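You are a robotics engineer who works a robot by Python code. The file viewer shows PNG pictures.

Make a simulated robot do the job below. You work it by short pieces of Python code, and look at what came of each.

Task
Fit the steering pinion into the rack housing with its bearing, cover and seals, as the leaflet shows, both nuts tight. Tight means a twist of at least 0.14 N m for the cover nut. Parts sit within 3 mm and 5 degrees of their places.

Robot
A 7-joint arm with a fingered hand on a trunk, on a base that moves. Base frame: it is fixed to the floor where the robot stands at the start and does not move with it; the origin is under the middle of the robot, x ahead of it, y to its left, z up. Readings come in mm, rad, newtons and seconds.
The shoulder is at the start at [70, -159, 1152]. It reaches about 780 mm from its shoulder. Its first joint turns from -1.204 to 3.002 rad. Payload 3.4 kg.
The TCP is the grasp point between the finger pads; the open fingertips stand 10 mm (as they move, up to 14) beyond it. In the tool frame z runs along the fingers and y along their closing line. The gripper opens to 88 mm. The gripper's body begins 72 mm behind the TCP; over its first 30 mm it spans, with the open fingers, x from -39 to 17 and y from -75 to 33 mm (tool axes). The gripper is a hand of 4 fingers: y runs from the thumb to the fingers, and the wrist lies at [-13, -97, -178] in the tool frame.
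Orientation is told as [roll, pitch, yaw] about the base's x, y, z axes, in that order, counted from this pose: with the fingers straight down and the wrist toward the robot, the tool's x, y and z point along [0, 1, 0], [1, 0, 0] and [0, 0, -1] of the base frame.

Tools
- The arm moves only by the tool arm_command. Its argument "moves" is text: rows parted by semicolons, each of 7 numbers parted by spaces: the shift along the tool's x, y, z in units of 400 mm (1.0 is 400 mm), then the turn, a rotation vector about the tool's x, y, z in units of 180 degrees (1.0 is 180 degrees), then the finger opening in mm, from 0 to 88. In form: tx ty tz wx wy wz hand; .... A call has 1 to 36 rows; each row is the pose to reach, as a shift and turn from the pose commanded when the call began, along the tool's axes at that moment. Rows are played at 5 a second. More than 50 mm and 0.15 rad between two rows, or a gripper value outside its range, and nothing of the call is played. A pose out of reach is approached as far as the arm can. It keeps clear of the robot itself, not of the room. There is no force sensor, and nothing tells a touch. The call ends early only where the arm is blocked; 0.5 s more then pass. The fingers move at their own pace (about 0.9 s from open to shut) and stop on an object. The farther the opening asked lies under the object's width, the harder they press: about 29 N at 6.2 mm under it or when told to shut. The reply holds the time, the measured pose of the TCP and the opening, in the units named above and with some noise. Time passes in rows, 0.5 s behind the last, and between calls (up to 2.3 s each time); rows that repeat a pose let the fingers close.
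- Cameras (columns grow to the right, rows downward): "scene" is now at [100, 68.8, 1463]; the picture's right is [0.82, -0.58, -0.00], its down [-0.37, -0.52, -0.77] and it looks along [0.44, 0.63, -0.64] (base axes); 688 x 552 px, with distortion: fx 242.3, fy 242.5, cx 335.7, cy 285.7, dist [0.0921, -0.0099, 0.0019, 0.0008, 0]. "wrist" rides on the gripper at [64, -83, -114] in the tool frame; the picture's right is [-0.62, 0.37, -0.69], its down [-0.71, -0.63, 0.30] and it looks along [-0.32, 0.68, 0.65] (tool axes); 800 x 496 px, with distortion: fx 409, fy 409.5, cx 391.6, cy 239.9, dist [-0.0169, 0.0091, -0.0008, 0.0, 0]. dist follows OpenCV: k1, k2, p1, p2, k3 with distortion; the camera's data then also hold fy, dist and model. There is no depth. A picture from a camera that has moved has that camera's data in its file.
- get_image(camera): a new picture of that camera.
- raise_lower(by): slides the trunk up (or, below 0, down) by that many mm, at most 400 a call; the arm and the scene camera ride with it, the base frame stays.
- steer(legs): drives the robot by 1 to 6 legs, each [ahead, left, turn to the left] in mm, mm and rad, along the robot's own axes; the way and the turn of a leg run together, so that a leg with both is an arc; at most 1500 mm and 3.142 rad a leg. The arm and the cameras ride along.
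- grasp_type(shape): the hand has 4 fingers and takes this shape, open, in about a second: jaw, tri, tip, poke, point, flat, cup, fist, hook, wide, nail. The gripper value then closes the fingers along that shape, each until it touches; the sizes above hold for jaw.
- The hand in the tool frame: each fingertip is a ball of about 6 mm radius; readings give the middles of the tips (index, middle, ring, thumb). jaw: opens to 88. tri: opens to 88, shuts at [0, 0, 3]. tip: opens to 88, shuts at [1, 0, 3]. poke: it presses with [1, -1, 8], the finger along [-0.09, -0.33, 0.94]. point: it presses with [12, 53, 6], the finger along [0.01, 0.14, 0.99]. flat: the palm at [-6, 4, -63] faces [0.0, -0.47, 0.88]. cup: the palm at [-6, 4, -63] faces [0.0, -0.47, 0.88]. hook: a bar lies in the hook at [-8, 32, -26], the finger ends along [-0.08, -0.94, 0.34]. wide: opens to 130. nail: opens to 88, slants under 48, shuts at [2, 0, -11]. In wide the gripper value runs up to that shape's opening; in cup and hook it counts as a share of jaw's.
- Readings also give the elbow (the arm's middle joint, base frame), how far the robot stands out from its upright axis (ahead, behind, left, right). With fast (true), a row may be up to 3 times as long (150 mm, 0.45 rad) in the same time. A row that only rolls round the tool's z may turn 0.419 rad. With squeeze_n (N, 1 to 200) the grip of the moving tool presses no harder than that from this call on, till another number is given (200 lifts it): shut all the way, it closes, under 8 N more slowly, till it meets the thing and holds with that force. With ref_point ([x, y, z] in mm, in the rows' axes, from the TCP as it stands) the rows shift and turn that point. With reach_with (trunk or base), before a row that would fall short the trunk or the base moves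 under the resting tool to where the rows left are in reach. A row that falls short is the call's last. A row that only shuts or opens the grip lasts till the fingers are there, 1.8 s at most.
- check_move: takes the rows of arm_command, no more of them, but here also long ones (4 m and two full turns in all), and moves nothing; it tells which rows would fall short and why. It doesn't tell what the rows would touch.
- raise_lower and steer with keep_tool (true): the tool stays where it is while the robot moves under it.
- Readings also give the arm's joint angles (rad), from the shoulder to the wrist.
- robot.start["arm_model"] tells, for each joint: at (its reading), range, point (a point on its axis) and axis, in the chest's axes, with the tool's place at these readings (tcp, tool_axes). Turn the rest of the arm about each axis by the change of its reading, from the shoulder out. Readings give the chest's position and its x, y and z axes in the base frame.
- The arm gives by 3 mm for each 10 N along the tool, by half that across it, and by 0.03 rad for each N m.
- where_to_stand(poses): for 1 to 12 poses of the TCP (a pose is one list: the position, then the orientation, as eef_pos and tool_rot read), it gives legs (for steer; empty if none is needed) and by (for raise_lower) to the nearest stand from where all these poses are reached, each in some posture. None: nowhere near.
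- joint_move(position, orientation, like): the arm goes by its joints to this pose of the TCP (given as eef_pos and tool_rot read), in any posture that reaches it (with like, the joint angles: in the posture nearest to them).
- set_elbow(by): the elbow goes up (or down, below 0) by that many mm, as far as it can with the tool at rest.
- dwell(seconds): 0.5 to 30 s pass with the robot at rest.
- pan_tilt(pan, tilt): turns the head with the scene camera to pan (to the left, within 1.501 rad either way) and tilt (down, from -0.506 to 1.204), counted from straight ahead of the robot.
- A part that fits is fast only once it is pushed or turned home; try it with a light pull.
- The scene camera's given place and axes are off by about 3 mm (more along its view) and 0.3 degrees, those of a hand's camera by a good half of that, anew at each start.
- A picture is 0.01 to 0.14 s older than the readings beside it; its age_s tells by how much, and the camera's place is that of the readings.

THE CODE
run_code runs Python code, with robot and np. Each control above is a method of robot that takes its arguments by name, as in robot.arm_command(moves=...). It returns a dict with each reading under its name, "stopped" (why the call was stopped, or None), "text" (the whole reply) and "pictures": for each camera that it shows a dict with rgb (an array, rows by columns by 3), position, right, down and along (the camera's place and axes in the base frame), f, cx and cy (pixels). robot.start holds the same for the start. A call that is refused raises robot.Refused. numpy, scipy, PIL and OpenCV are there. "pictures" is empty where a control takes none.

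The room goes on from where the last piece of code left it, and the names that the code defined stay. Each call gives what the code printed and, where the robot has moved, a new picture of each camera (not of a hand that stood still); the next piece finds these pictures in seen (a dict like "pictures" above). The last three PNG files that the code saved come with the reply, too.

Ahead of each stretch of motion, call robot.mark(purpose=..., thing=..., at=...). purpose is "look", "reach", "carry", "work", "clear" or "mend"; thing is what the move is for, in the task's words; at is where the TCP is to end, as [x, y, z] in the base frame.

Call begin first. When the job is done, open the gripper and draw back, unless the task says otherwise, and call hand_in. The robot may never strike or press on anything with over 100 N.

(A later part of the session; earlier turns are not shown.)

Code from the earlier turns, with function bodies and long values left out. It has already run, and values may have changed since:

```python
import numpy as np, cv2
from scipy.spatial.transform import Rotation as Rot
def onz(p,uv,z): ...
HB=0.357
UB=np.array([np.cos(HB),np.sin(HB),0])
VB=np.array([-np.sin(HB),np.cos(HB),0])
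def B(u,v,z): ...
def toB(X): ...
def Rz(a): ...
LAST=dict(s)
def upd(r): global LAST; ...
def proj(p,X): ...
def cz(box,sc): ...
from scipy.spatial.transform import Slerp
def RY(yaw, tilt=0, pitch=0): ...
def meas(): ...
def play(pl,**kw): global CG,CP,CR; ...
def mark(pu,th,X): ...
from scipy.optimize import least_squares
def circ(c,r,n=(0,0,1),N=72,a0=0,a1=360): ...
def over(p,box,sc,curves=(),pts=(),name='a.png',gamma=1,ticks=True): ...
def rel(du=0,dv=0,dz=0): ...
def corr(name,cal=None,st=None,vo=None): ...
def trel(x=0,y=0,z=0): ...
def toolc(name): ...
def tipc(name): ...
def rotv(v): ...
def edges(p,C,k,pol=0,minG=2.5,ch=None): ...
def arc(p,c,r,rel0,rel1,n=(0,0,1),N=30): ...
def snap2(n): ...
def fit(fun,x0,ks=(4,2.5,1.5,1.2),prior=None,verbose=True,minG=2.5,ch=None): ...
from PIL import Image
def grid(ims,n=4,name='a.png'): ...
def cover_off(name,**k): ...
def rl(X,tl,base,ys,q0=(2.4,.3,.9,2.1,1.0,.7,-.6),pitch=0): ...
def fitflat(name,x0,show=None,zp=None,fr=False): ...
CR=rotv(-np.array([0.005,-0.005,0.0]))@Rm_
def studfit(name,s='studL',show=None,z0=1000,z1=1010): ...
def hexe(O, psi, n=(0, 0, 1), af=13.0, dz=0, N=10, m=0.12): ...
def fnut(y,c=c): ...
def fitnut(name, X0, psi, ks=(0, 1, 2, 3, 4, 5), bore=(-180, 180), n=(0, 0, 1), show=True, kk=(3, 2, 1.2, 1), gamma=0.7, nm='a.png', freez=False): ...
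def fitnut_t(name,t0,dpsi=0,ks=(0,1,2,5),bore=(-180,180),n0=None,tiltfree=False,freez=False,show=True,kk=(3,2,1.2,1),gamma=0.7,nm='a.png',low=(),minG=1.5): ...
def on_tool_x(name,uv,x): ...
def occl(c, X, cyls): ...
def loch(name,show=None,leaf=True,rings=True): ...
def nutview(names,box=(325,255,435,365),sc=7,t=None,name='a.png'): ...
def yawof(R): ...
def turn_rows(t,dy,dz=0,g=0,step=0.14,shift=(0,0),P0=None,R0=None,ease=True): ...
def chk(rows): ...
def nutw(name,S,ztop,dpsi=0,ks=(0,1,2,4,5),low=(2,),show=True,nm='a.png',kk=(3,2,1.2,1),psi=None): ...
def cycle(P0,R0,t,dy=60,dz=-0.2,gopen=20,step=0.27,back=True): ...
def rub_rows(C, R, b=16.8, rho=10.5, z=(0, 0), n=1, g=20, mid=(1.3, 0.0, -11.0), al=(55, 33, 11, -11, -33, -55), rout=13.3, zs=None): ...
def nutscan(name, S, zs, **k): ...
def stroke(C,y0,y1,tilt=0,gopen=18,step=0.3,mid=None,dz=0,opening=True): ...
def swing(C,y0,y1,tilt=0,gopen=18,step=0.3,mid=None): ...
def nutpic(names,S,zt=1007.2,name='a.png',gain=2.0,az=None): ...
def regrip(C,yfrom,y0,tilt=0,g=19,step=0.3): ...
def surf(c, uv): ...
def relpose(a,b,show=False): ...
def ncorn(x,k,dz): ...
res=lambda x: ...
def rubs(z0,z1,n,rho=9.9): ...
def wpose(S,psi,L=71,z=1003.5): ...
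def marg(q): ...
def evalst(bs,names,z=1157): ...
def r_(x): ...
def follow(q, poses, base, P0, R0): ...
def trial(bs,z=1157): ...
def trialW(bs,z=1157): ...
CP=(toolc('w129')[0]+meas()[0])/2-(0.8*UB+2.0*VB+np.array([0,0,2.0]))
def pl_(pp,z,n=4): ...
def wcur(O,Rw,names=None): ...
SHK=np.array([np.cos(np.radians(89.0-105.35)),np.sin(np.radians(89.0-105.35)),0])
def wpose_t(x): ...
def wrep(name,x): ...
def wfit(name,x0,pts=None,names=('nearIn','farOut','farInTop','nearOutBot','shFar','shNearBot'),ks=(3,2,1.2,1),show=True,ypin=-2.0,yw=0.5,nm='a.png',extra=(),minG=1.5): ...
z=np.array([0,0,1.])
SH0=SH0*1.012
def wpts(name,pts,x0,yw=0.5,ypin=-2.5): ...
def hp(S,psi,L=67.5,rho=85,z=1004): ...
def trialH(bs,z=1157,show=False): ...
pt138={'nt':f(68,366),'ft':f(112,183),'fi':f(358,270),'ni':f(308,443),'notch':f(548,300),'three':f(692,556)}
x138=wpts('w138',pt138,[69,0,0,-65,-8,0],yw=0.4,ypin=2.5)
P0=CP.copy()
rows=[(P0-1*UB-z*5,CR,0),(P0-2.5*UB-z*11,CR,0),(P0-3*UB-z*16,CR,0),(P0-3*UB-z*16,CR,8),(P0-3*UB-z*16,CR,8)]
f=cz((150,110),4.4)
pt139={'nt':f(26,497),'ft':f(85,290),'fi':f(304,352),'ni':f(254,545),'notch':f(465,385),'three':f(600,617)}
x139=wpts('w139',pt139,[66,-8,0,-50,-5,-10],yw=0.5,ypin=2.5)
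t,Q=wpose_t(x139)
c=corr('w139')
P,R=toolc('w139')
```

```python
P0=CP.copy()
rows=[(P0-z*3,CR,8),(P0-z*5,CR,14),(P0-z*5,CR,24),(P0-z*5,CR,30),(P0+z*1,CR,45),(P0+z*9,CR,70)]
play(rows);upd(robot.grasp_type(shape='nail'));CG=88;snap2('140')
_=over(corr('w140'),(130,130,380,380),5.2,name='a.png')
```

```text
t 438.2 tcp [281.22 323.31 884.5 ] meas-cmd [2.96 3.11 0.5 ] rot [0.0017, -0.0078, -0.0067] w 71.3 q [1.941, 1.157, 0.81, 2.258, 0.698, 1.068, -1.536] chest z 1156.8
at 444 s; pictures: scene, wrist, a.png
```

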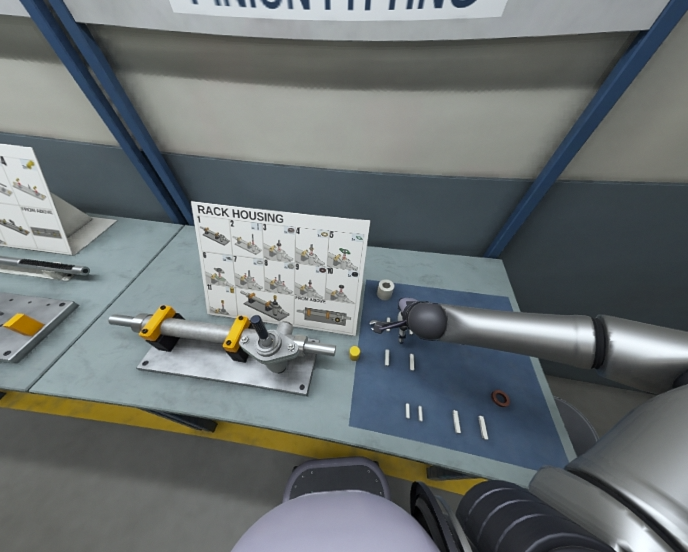

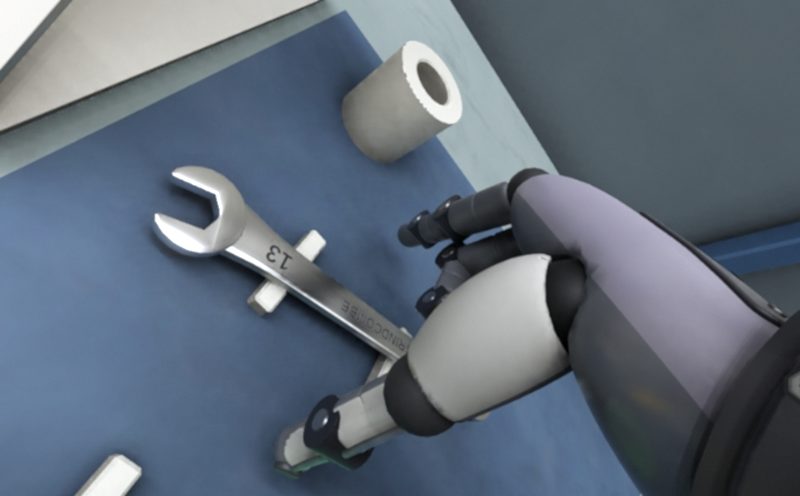

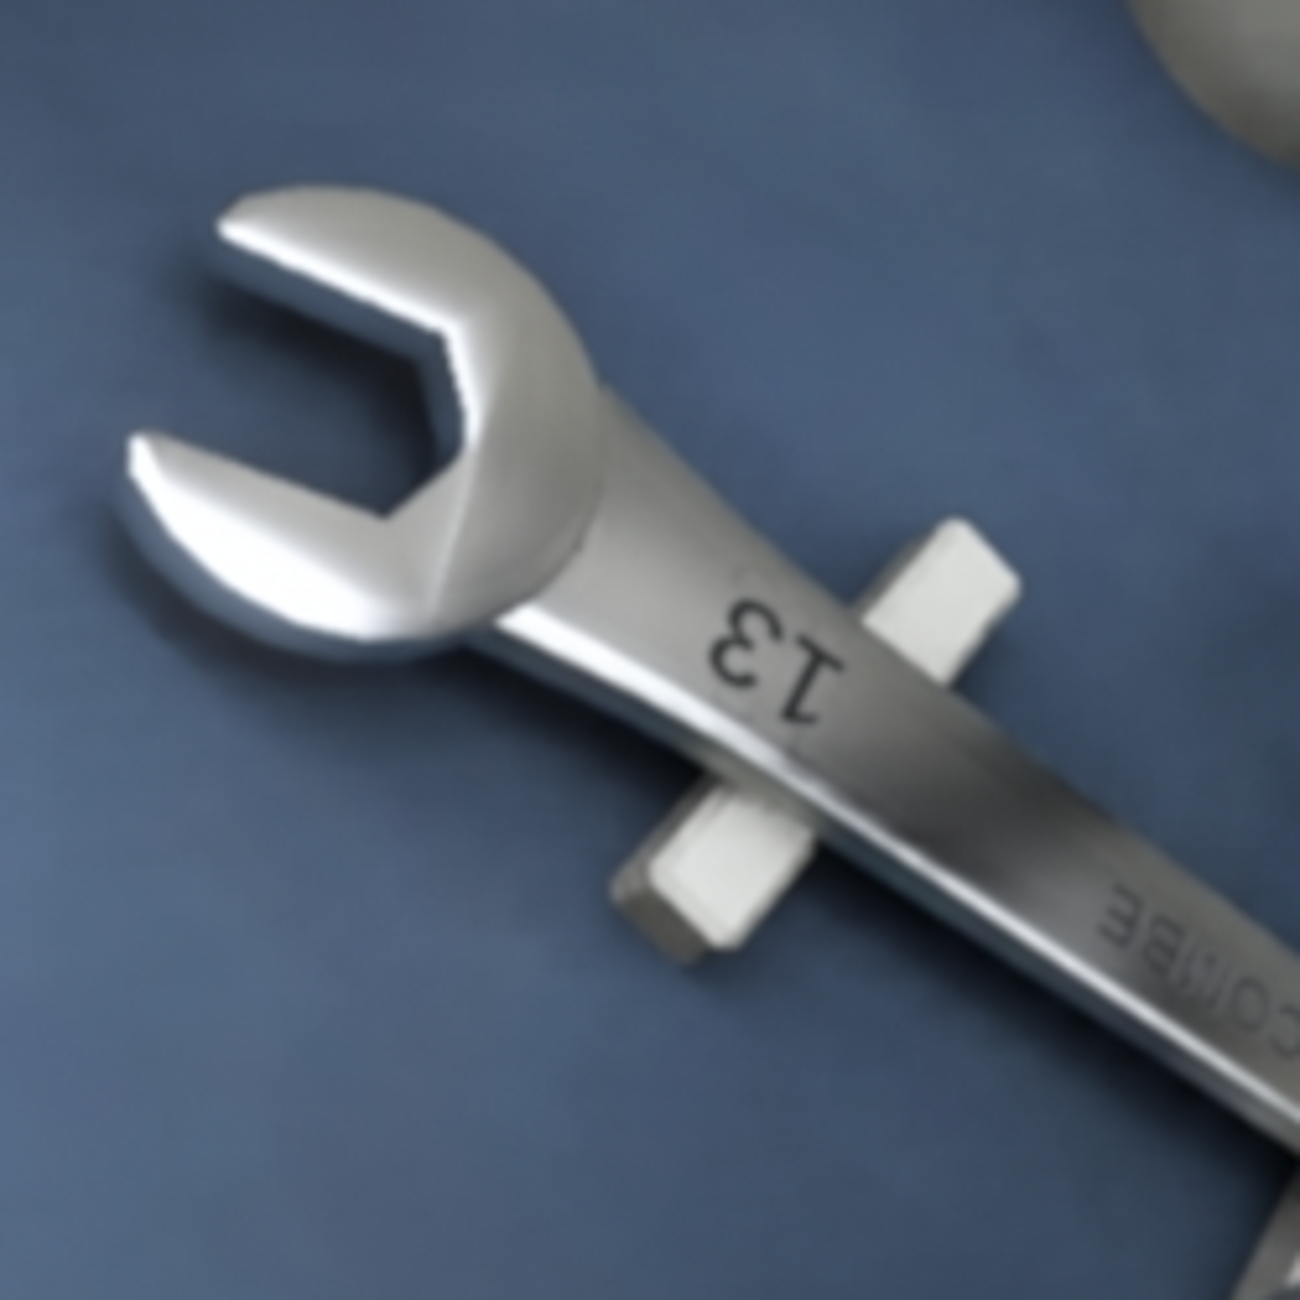

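```python
f=cz((130,130),5.2)
pt140={'nt':f(148,432),'ft':f(222,226),'fi':f(448,330),'ni':f(388,518),'notch':f(604,385),'three':f(752,640)}
x140=wfit('w140',[66,-12,15,0,0,-10],pts=pt140,ks=(1.5,1.2,1),yw=0.0,show=False)
def wflat(name,x0,zc,names=('nearIn','farOut','farInTop','nearOutBot','shFar','shNearBot'),ks=(2,1.2,1),freez=False):
    c=corr(name);fn=lambda y:[(c,k_,0) for k_ in wcur(B(y[0],y[1],y[3] if freez else zc),Rz(HB+np.radians(y[2])),names)]
    y=fit(fn,list(x0)+([zc] if freez else []),ks=ks,minG=1.5);return B(y[0],y[1],y[3] if freez else zc),Rz(HB+np.radians(y[2]))
P,R=toolc('w140');t,Q=wpose_t(x140);O0=toB(P+R@t);print(toB(P),toB(meas()[0]),toB(CP))
O,Rw=wflat('w140',[O0[0],O0[1],116],869.4,freez=True);O,Rw=wflat('w140',[O0[0],O0[1],116],869.6)
d=Rw@SHK;S0=O+Rw@SH0;Gc=S0+d*((O-S0)@d-68.2);print(toB(Gc),np.degrees(np.arctan2(d@VB,d@UB)))
```

```text
fit [67.81, -9.08, 15.61, -4.68, -3.53, -8.29] n [(12, 13), (29, 29), (13, 13), (10, 21), (26, 26), (22, 26)] med 0.14 sd [0.08, 0.27, 0.45, 0.64, 0.61, 0.32]
w140 x [67.81, -9.08, 15.61, -4.68, -3.53, -8.29] | shank at pinch [ 2.6  1.9 10.7] lever 66.3 | world [269.34 391.27 869.56] jaw az 115.7 pitch(head up) -3.8 roll 3.9
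[279.7  323.62 885.08] [281.25 323.4  884.4 ] [278.25 320.2  884.  ]
fit [268.67, 390.75, 117.44, 871.26] n [(3, 13), (29, 29), (13, 13), (14, 21), (5, 26), (21, 26)] med 0.2 sd [0.15, 0.07, 0.08, 0.25]
fit [269.75, 390.92, 116.89] n [(0, 13), (29, 29), (11, 13), (12, 21), (3, 26), (10, 26)] med 0.3 sd [0.05, 0.07, 0.15]
[283.62 324.13 869.9 ] 100.54109789248065
at 444 s; pictures: none, as the robot has not moved
```

```python
dR=R@CR.T;o=P-CP;Rt=RY(10.0);Gc=B(283.5,324.5,0);zc=869.9-8.7-0.9   # commanded height: meas - cmd is about +0.9 here
G3=Gc-Rt@np.array([2.4,-1.4,0])-np.r_[o[:2],0];G3[2]=zc;R3=dR.T@Rt;print(toB(G3)-toB(CP))
sl=Slerp([0,1],Rot.from_matrix([CR,R3]));P0=CP.copy()
rows=[(P0+(G3-P0)*np.r_[s,s,h],sl(s).as_matrix(),g) for s,h,g in ((0.3,0.0,50),(0.65,0.1,24),(0.9,0.35,23),(1,0.65,23),(1,0.9,23),(1,1,23))]
play(rows);print(LAST['fingertips']);snap2('141')
P,R=toolc('w141');print(toB(P))
O,Rw=wflat('w141',[269.5,391,116.5],870.0,ks=(4,2,1.2,1),freez=True);d=Rw@SHK;S0=O+Rw@SH0;Gc=S0+d*((O-S0)@d-68.2);print('balance point in tool',R.T@(Gc-P))
_=over(corr('w141'),(160,100,460,400),4.2,wcur(O,Rw)+tipc('w141'),name='a.png')
```

```text
[  5.59  -1.24 -23.7 ]
t 448.2 tcp [286.   323.55 860.7 ] meas-cmd [2.16 4.6  0.4 ] rot [-0.0012, -0.01, -0.0075] w 23.9 q [1.906, 1.164, 0.761, 2.197, 0.63, 0.899, -1.653] chest z 1156.8
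[[2.7, 16.9, -10.9], [-8.2, -3.0, -40.2], [-22.1, -6.4, -47.2], [0.4, -19.7, -11.8]]
[286.38 323.53 862.06]
fit [268.68, 391.5, 117.8, 872.1] n [(5, 13), (29, 29), (13, 13), (14, 21), (20, 26), (23, 26)] med 0.23 sd [0.16, 0.08, 0.07, 0.2]
balance point in tool [  1.84  -2.49 -10.35]
at 448 s; pictures: scene, wrist, a.png
```

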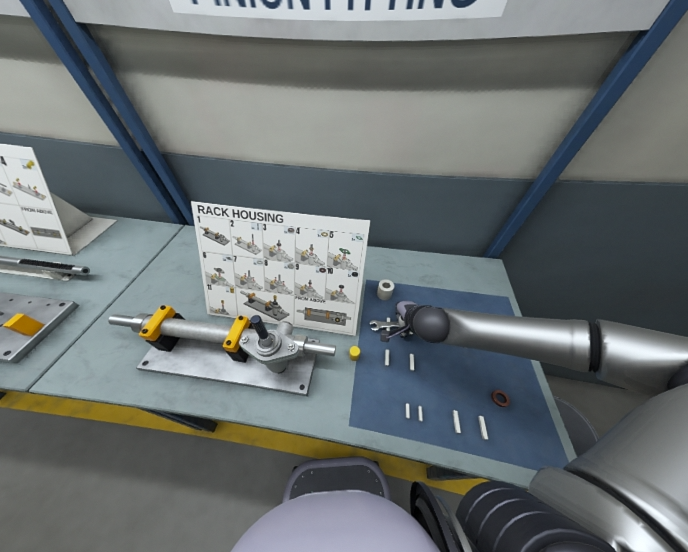

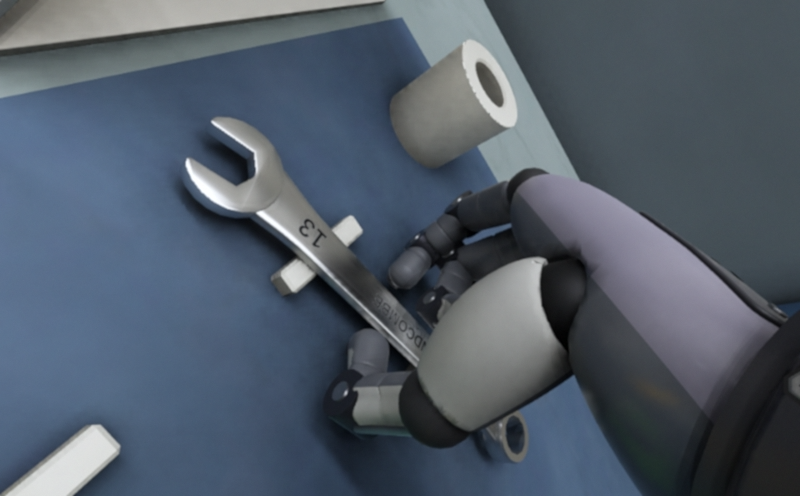

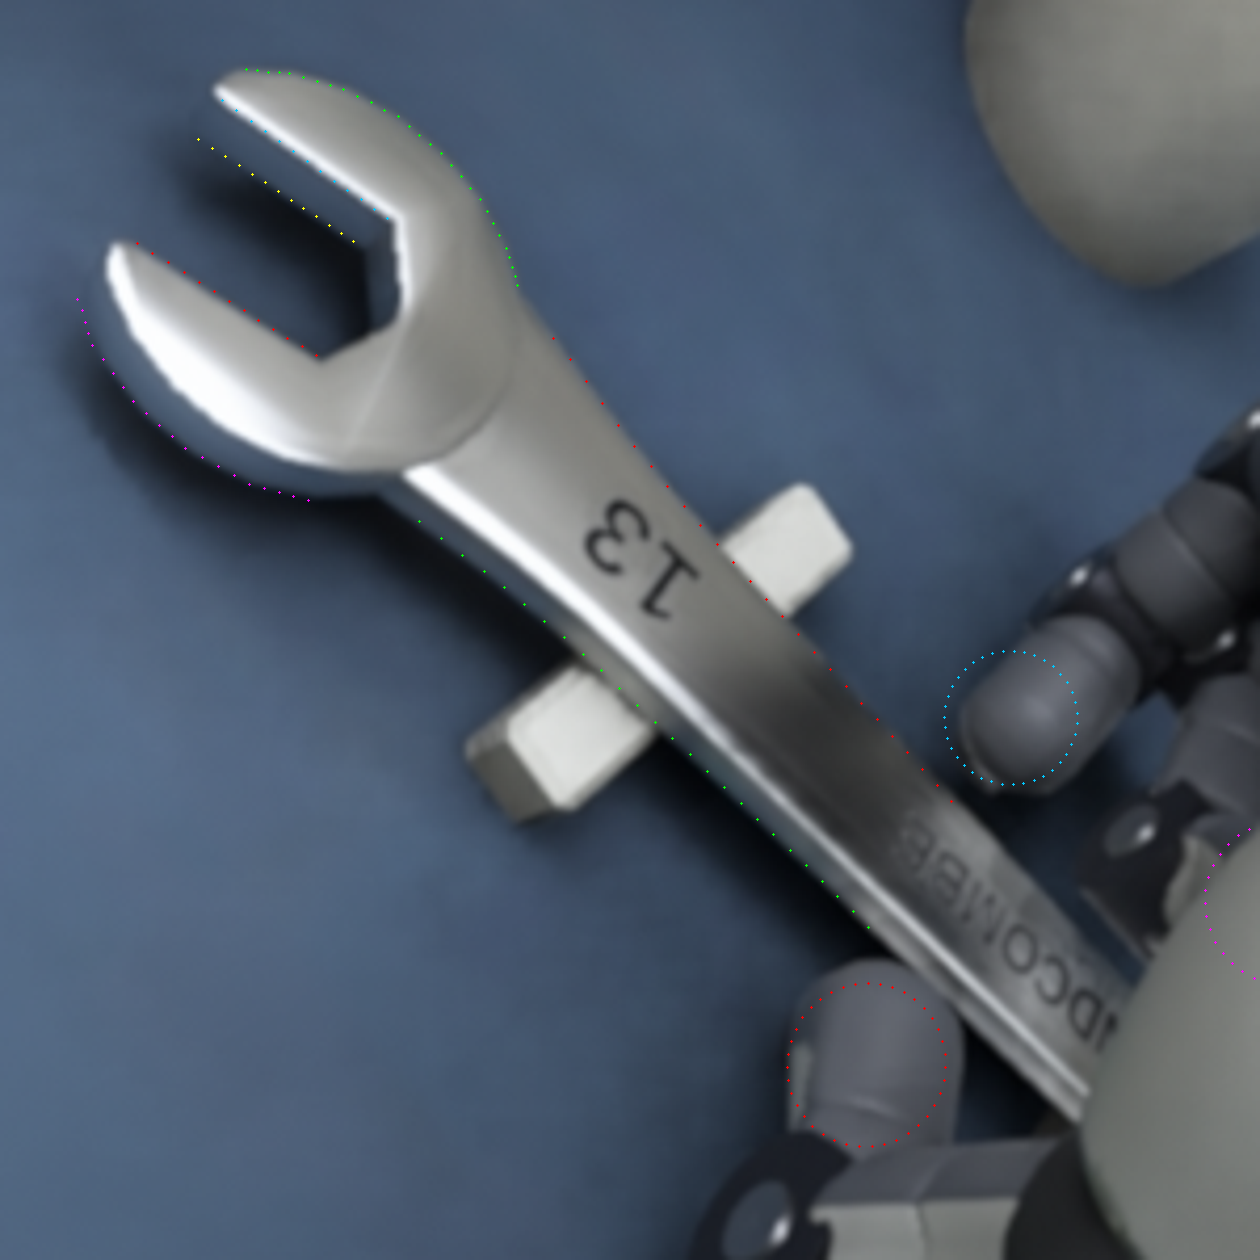

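```python
G3=trel(-0.7,0,0)
play([(G3,CR,23),(G3,CR,0),(G3,CR,0),(G3,CR,0)],squeeze_n=6);print(LAST['fingertips'])
mark('carry','wrench',B(50,565,995))
play([(G3+z*h,CR,0) for h in (3,8,14,20,24)]);print(LAST['fingertips']);snap2('142')
_=over(corr('w142'),(140,90,560,480),3.1,name='a.png')
```

```text
t 450.4 tcp [286.88 322.48 862.5 ] meas-cmd [2.91 4.21 2.2 ] rot [0.0015, -0.0107, -0.0075] w 9.1 q [1.909, 1.168, 0.759, 2.197, 0.632, 0.897, -1.656] chest z 1156.9
[[3.3, 9.0, -10.7], [-7.5, -3.5, -45.3], [-21.0, -6.6, -52.9], [2.3, -11.5, -12.3]]
t 452.0 tcp [286.52 322.93 885.6 ] meas-cmd [2.55 4.66 1.3 ] rot [0.0005, -0.009, -0.0075] w 8.1 q [1.99, 1.199, 0.761, 2.232, 0.717, 0.929, -1.724] chest z 1156.8
[[2.5, 8.1, -10.8], [-6.6, -1.4, -49.6], [-20.7, -3.8, -55.1], [2.3, -11.5, -12.3]]
at 452 s; pictures: scene, wrist, a.png
```

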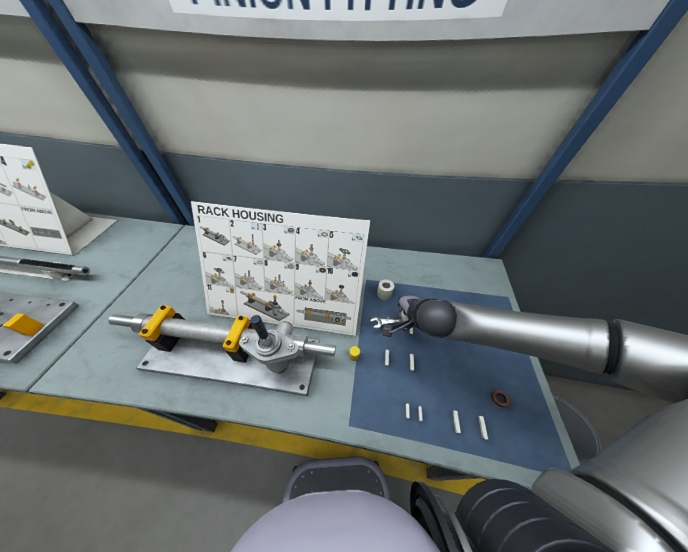

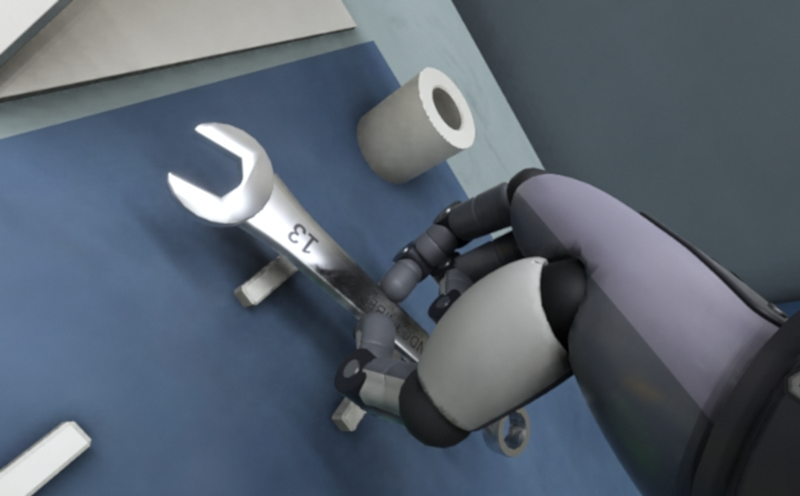

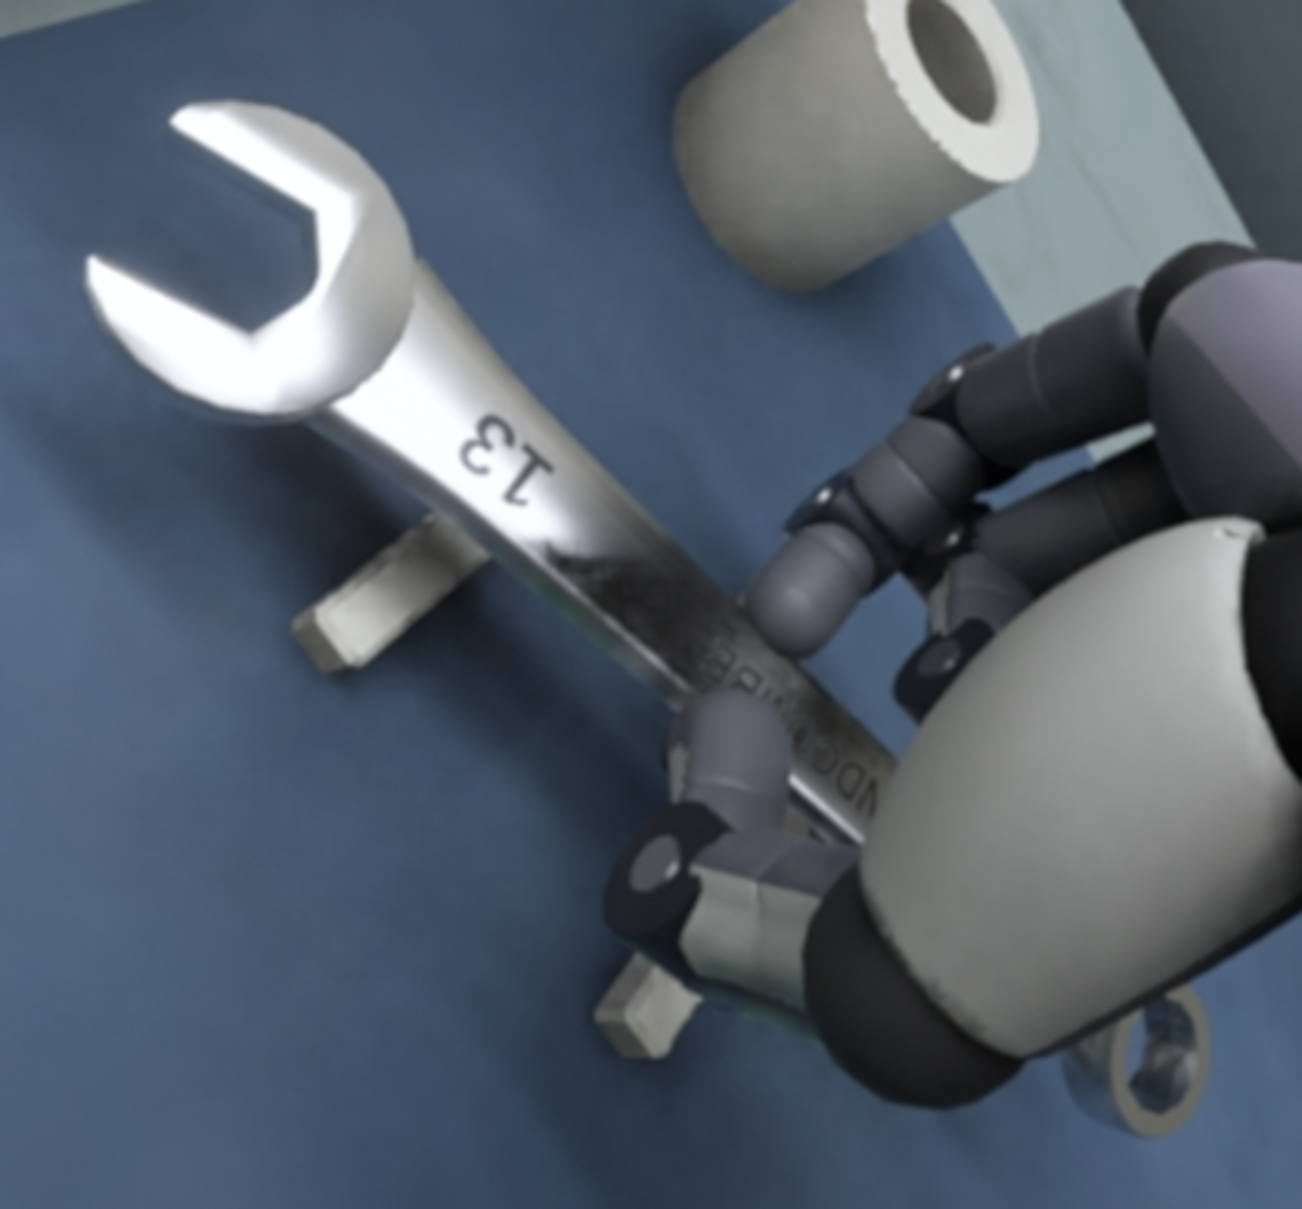

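```python
ims=[]
for k_,bx in (('w141',(475,395,545,470)),('w137',(470,385,540,460)),('w142',(475,392,545,467)),('w135',(472,394,542,469))):
    im=over(corr(k_),bx,9,name=None,gamma=0.7);cv2.putText(im,k_,(5,20),0,0.7,(255,255,0),2);ims.append(im)
grid(ims,2,'a.png')
ims=[]
for k_,bx in (('w141',(175,105,405,335)),('w142',(160,112,390,342))):
    im=over(corr(k_),bx,5.5,name=None,gamma=0.9);Image.fromarray(im).save('b.png' if k_=='w141' else 'c.png')
```

```text
at 452 s; pictures: a.png, b.png, c.png
```

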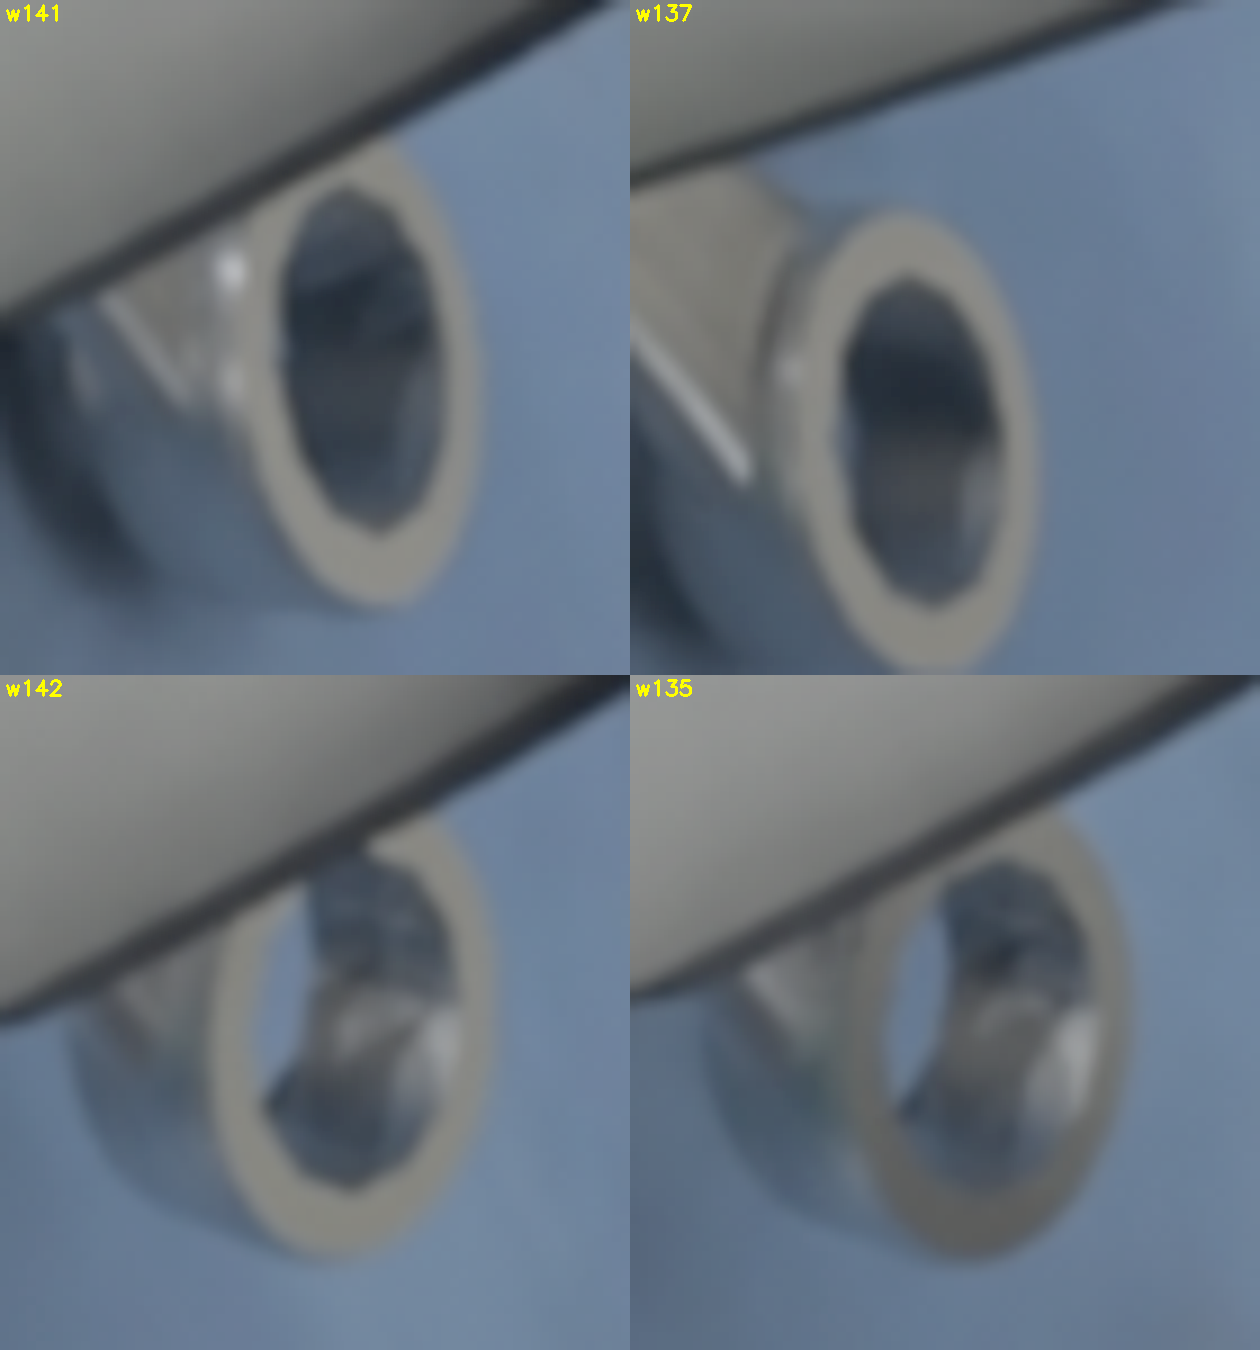

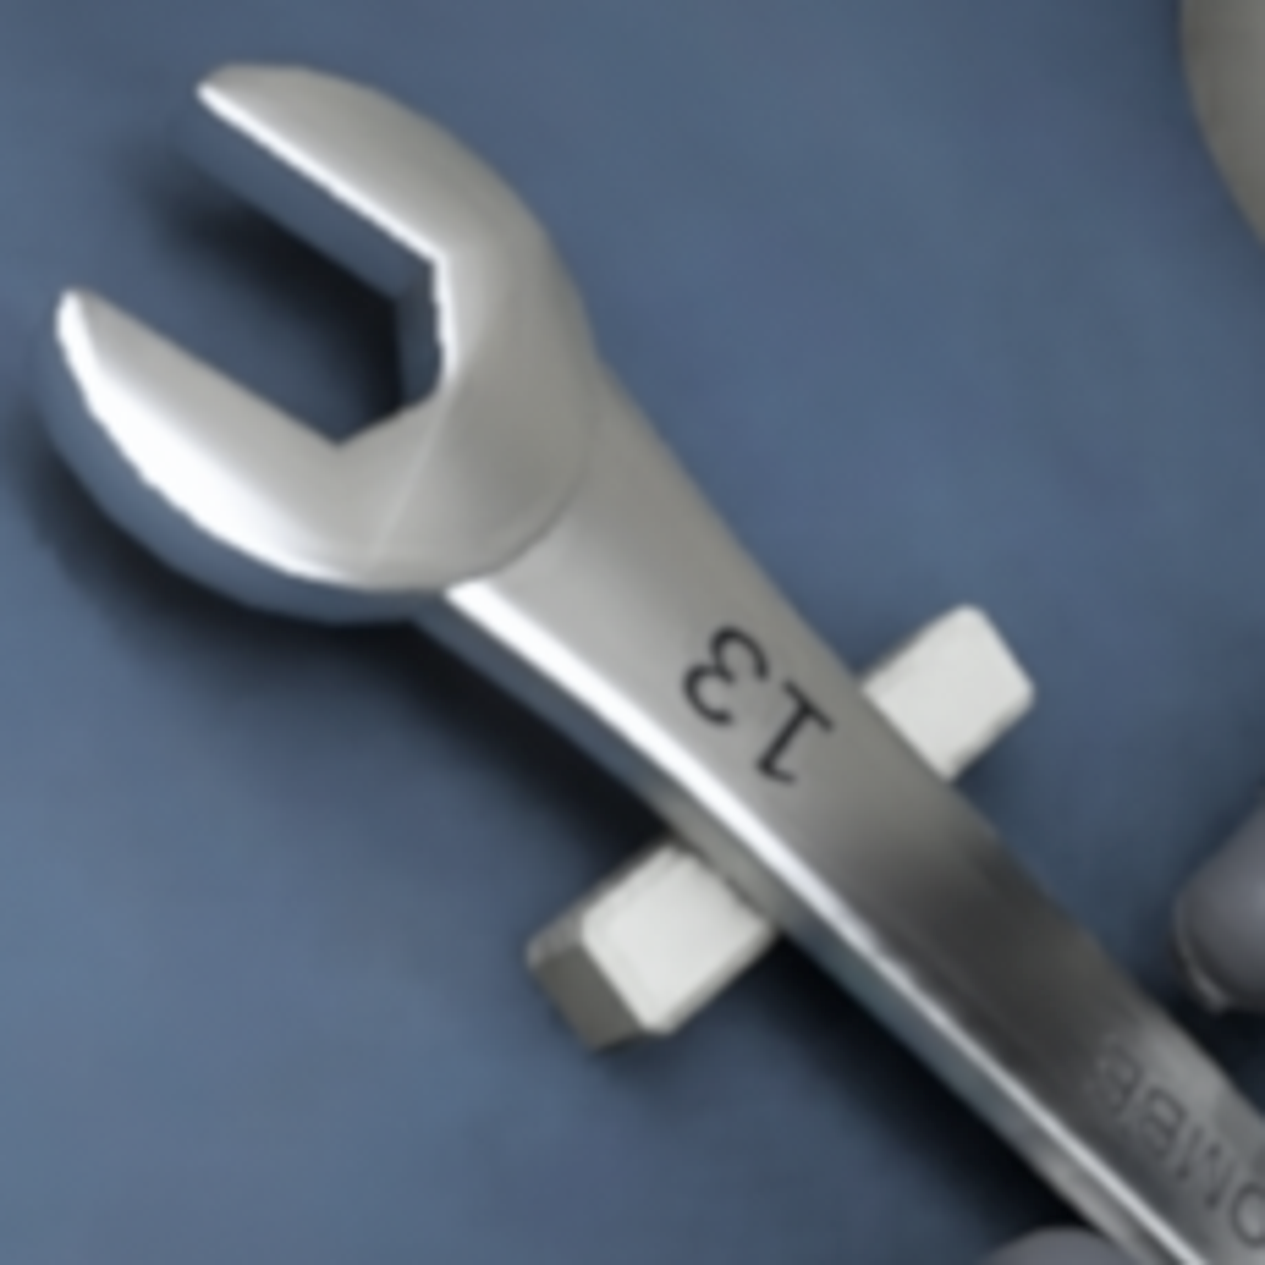

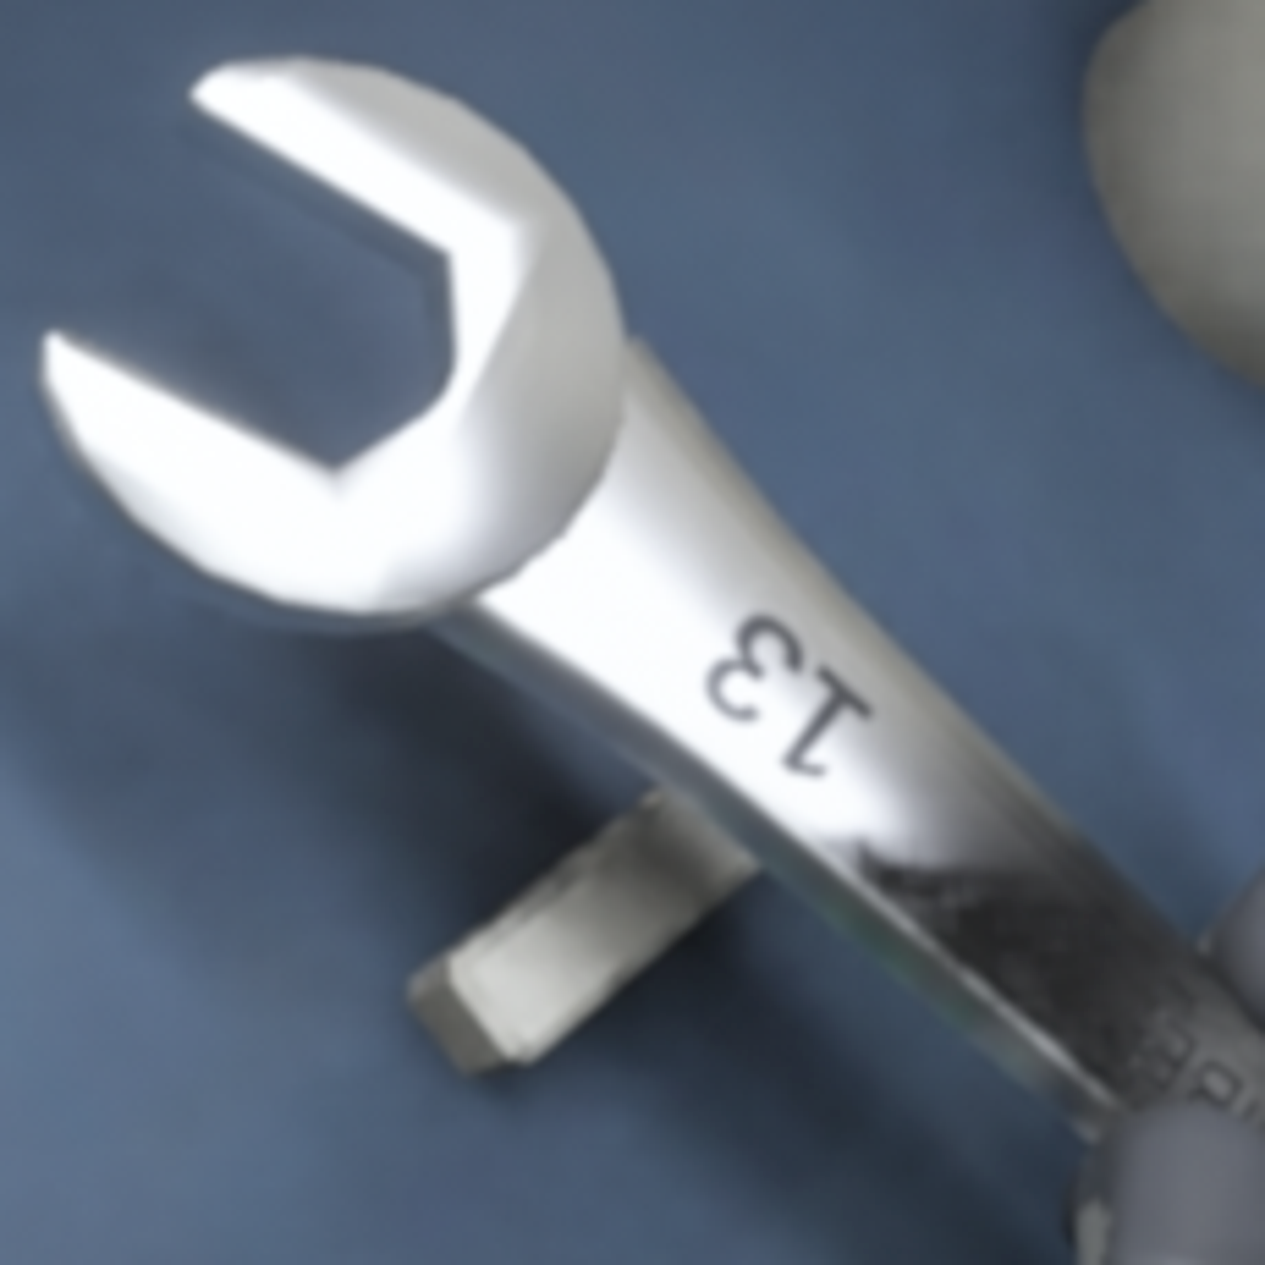

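```python
c=corr('w141');P,R=toolc('w141');zc=P[2]+9.1;f=cz((175,105),5.5);fr=cz((475,395),9)
LM={'nt':(f(78,290),2.6),'ft':(f(200,88),2.6),'fi':(f(436,260),2.6),'ni':(f(338,446),2.6),'one':(f(806,708),2.2),'three':(f(716,676),2.2),'E':(f(1120,1075),2.2),'ring':(fr(363,360),4.0)}
X={n:onz(c,uv,zc+h) for n,(uv,h) in LM.items()}
a=(X['nt']-X['ni'])+(X['ft']-X['fi']);a/=np.linalg.norm(a);b=np.cross([0,0,1],a);O=(X['ni']+X['fi'])/2+a*4.1;O[2]=zc;Rw=np.c_[a,b,[0,0,1]]
WL={n:(X[n]-O)@Rw for n in X};print({n:WL[n].round(1).tolist() for n in WL})
fn=lambda y:[(c,circ(B(y[0],y[1],zc+4),y[2],N=48),0),(c,arc(c,B(y[0],y[1],zc+4),y[3],-100,170,N=36),0)]
y=fit(fn,list(toB(X['ring'])[:2])+[7.5,10.4],ks=(1.5,1,1),minG=1.5);RRI,RRO=y[2:];WL['ring']=(B(y[0],y[1],zc+4)-O)@Rw;print(WL['ring'])
SHK2=-np.r_[WL['ring'][:2],0];SHK2/=np.linalg.norm(SHK2);print('jaw vs shank',np.degrees(np.arctan2(SHK2[1],SHK2[0])),'len',np.linalg.norm(WL['ring'][:2]));WRT1=R.T@Rw;print(R.T@(O-P))
def wq(x): return np.array(x[:3]),rotv(np.radians(x[3:6]))@WRT1
def wshow(name,x):
    P,R=toolc(name);t,Q=wq(x);d=Q@SHK2;g=t+d*(2.4-t[0])/d[0];Rw=Rz(-HB)@R@Q;dw=Rw@SHK2;side=np.cross([0,0,1],dw);side/=np.linalg.norm(side)
    print(name,'x',np.round(x,2).tolist(),'| at pinch',g.round(1),'lever %.1f'%np.linalg.norm(g-t),'| head',toB(P+R@t),'jaw az %.1f pitch %.1f roll %.1f'%(np.degrees(np.arctan2(Rw[1,0],Rw[0,0])),np.degrees(np.arcsin(dw[2])),np.degrees(np.arcsin(Rw[:,2]@side))))
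def wpnp(name,pts,x0,sg={},prior=None):
    c=corr(name);P,R=toolc(name)
    def rr(x):
        t,Q=wq(x);return np.r_[np.concatenate([(proj(c,P+R@(t+Q@WL[n]))[0]-uv)/sg.get(n,0.5) for n,uv in pts.items()]),[] if prior is None else prior(x)]
    o=least_squares(rr,x0);print('res',(o.fun*0.5).round(1).tolist(),'sd',np.sqrt(np.diag(np.linalg.inv(o.jac.T@o.jac))).round(2));wshow(name,o.x);return o.x
f=cz((160,112),5.5);fr=cz((475,392),9)
pt142={'nt':f(52,333),'ft':f(192,96),'fi':f(448,254),'ni':f(336,471),'one':f(846,692),'three':f(744,668),'E':f(1165,1065),'ring':fr(357,347)}
x142=wpnp('w142',pt142,[69,-6,-8,-23,2,-3],sg={'E':1.0})
f=cz((170,105),8);fr=cz((470,400),10)
_=wpnp('w133',{'nt':f(170,433),'ft':f(349,155),'fi':f(680,396),'ni':f(543,657),'three':f(1103,988),'ring':fr(478,345)},[69,-4,-8,0,0,0])
```

```text
{'nt': [9.9, 7.4, 2.6], 'ft': [10.1, -7.4, 2.6], 'fi': [-4.2, -6.9, 2.6], 'ni': [-4.0, 6.9, 2.6], 'one': [-34.3, 4.6, 2.2], 'three': [-28.2, 6.2, 2.2], 'E': [-63.0, 15.4, 2.2], 'ring': [-147.7, 39.3, 4.0]}
fit [302.39, 242.42, 7.31, 10.2] n [(48, 48), (24, 36)] med 0.19 sd [0.06, 0.06, 0.04, 0.07]
[-147.75   39.11    4.  ]
jaw vs shank -14.827792633436143 len 152.83832906296217
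[69.99 -4.97 -9.38]
res [0.6, 0.2, -0.1, -0.4, 0.1, -0.2, -0.4, -0.2, -0.5, 0.7, -0.1, 0.6, 0.5, -1.2, 0.1, 0.0] sd [0.06 0.33 0.41 1.53 0.19 0.12]
w142 x [70.7, -8.86, -7.14, -12.91, -0.1, -2.29] | at pinch [ 2.4 -3.3 -7.9] lever 68.5 | head [264.75 389.5  892.36] jaw az 119.2 pitch -0.8 roll 13.0
res [0.5, 0.3, -0.5, -0.7, 0.5, -0.1, 0.6, 0.3, -1.4, 0.3, 0.2, -0.0] sd [0.06 0.42 0.53 0.99 0.21 0.17]
w133 x [69.34, -4.31, -8.45, 1.32, -0.7, 0.11] | at pinch [ 2.4 -1.6 -8.9] lever 67.0 | head [481.01 247.24 864.  ] jaw az 106.0 pitch -0.4 roll -1.1
at 452 s; pictures: none, as the robot has not moved
```

```python
def wjoint(name,pts,x0,sg={},show=True,arcs=((-120,150),(-100,120)),prior=None):
    c=corr(name);P,R=toolc(name)
    def fn(x):
        t,Q=wq(x);C=P+R@(t+Q@WL['ring']);n=R@Q[:,2];out=[]
        for r_ in (RRI,RRO):
            k_=circ(C,r_,n,N=60);uv=proj(c,k_);m=(uv[:,1]>429-0.53*(uv[:,0]-475)+3)
            out.append(k_)
        return out
    x=np.array(x0,float)
    for kk in (2,1.2,1):
        cs=fn(x);E=[];M=[]
        for k_ in cs:
            e,n_,ok=edges(c,k_,kk,0,1.2,None);uv=proj(c,k_);ok=ok&(uv[:,1]>429.5-0.53*(uv[:,0]-475)+2.5);E.append((e,n_,ok))
        def rr(x):
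            t,Q=wq(x);r=[(proj(c,P+R@(t+Q@WL[n]))[0]-uv)/sg.get(n,0.5) for n,uv in pts.items() if n!='ring']
            r+=[(((proj(c,k_)-e)*n_).sum(1))[ok]/0.6 for k_,(e,n_,ok) in zip(fn(x),E)]
            return np.concatenate(r+([] if prior is None else [np.atleast_1d(prior(x))]))
        o=least_squares(rr,x,loss='soft_l1');x=o.x
    print('n',[int(e[2].sum()) for e in E],'res',(o.fun[:2*len(pts)-2]*0.5).round(1).tolist(),'sd',np.sqrt(np.diag(np.linalg.inv(o.jac.T@o.jac))).round(2));wshow(name,x)
    if show:
        uv=proj(c,fn(x)[1]).mean(0).astype(int);over(c,(uv[0]-40,uv[1]-40,uv[0]+40,uv[1]+40),10,fn(x),name='b.png',gamma=0.7)
    return x
x142=wjoint('w142',pt142,[70.7,-8.9,-7.1,-20,-0.1,-2.3],sg={'E':1.0})
t,Q=wq(x142);P,R=toolc('w142')
HEAD=[np.linspace(WL['nt'],WL['ni'],12),np.linspace(WL['ft'],WL['fi'],12),np.linspace(WL['ft'],WL['fi'],12)-[0,0,5.2],circ(np.zeros(3),14.9,N=60)@Rz(HB)+[-2.2,0,2.3],circ(np.zeros(3),14.9,N=60)@Rz(HB)+[-2.2,0,-2.3]]
_=over(corr('w142'),(160,112,390,342),5.5,[P+(t+h@Q.T)@R.T for h in HEAD],name='a.png')
```

```text
n [51, 44] res [0.6, 0.8, 0.1, -0.3, 0.3, -0.5, -0.8, -0.1, -0.6, 0.2, -0.4, 0.2, 0.4, -1.5] sd [0.08 0.31 0.45 0.44 0.19 0.09]
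w142 x [70.74, -8.23, -6.4, -16.05, -0.25, -2.19] | at pinch [ 2.4 -2.8 -7.6] lever 68.6 | head [265.37 389.66 891.61] jaw az 118.8 pitch -1.2 roll 16.1
at 452 s; pictures: b.png, a.png
```

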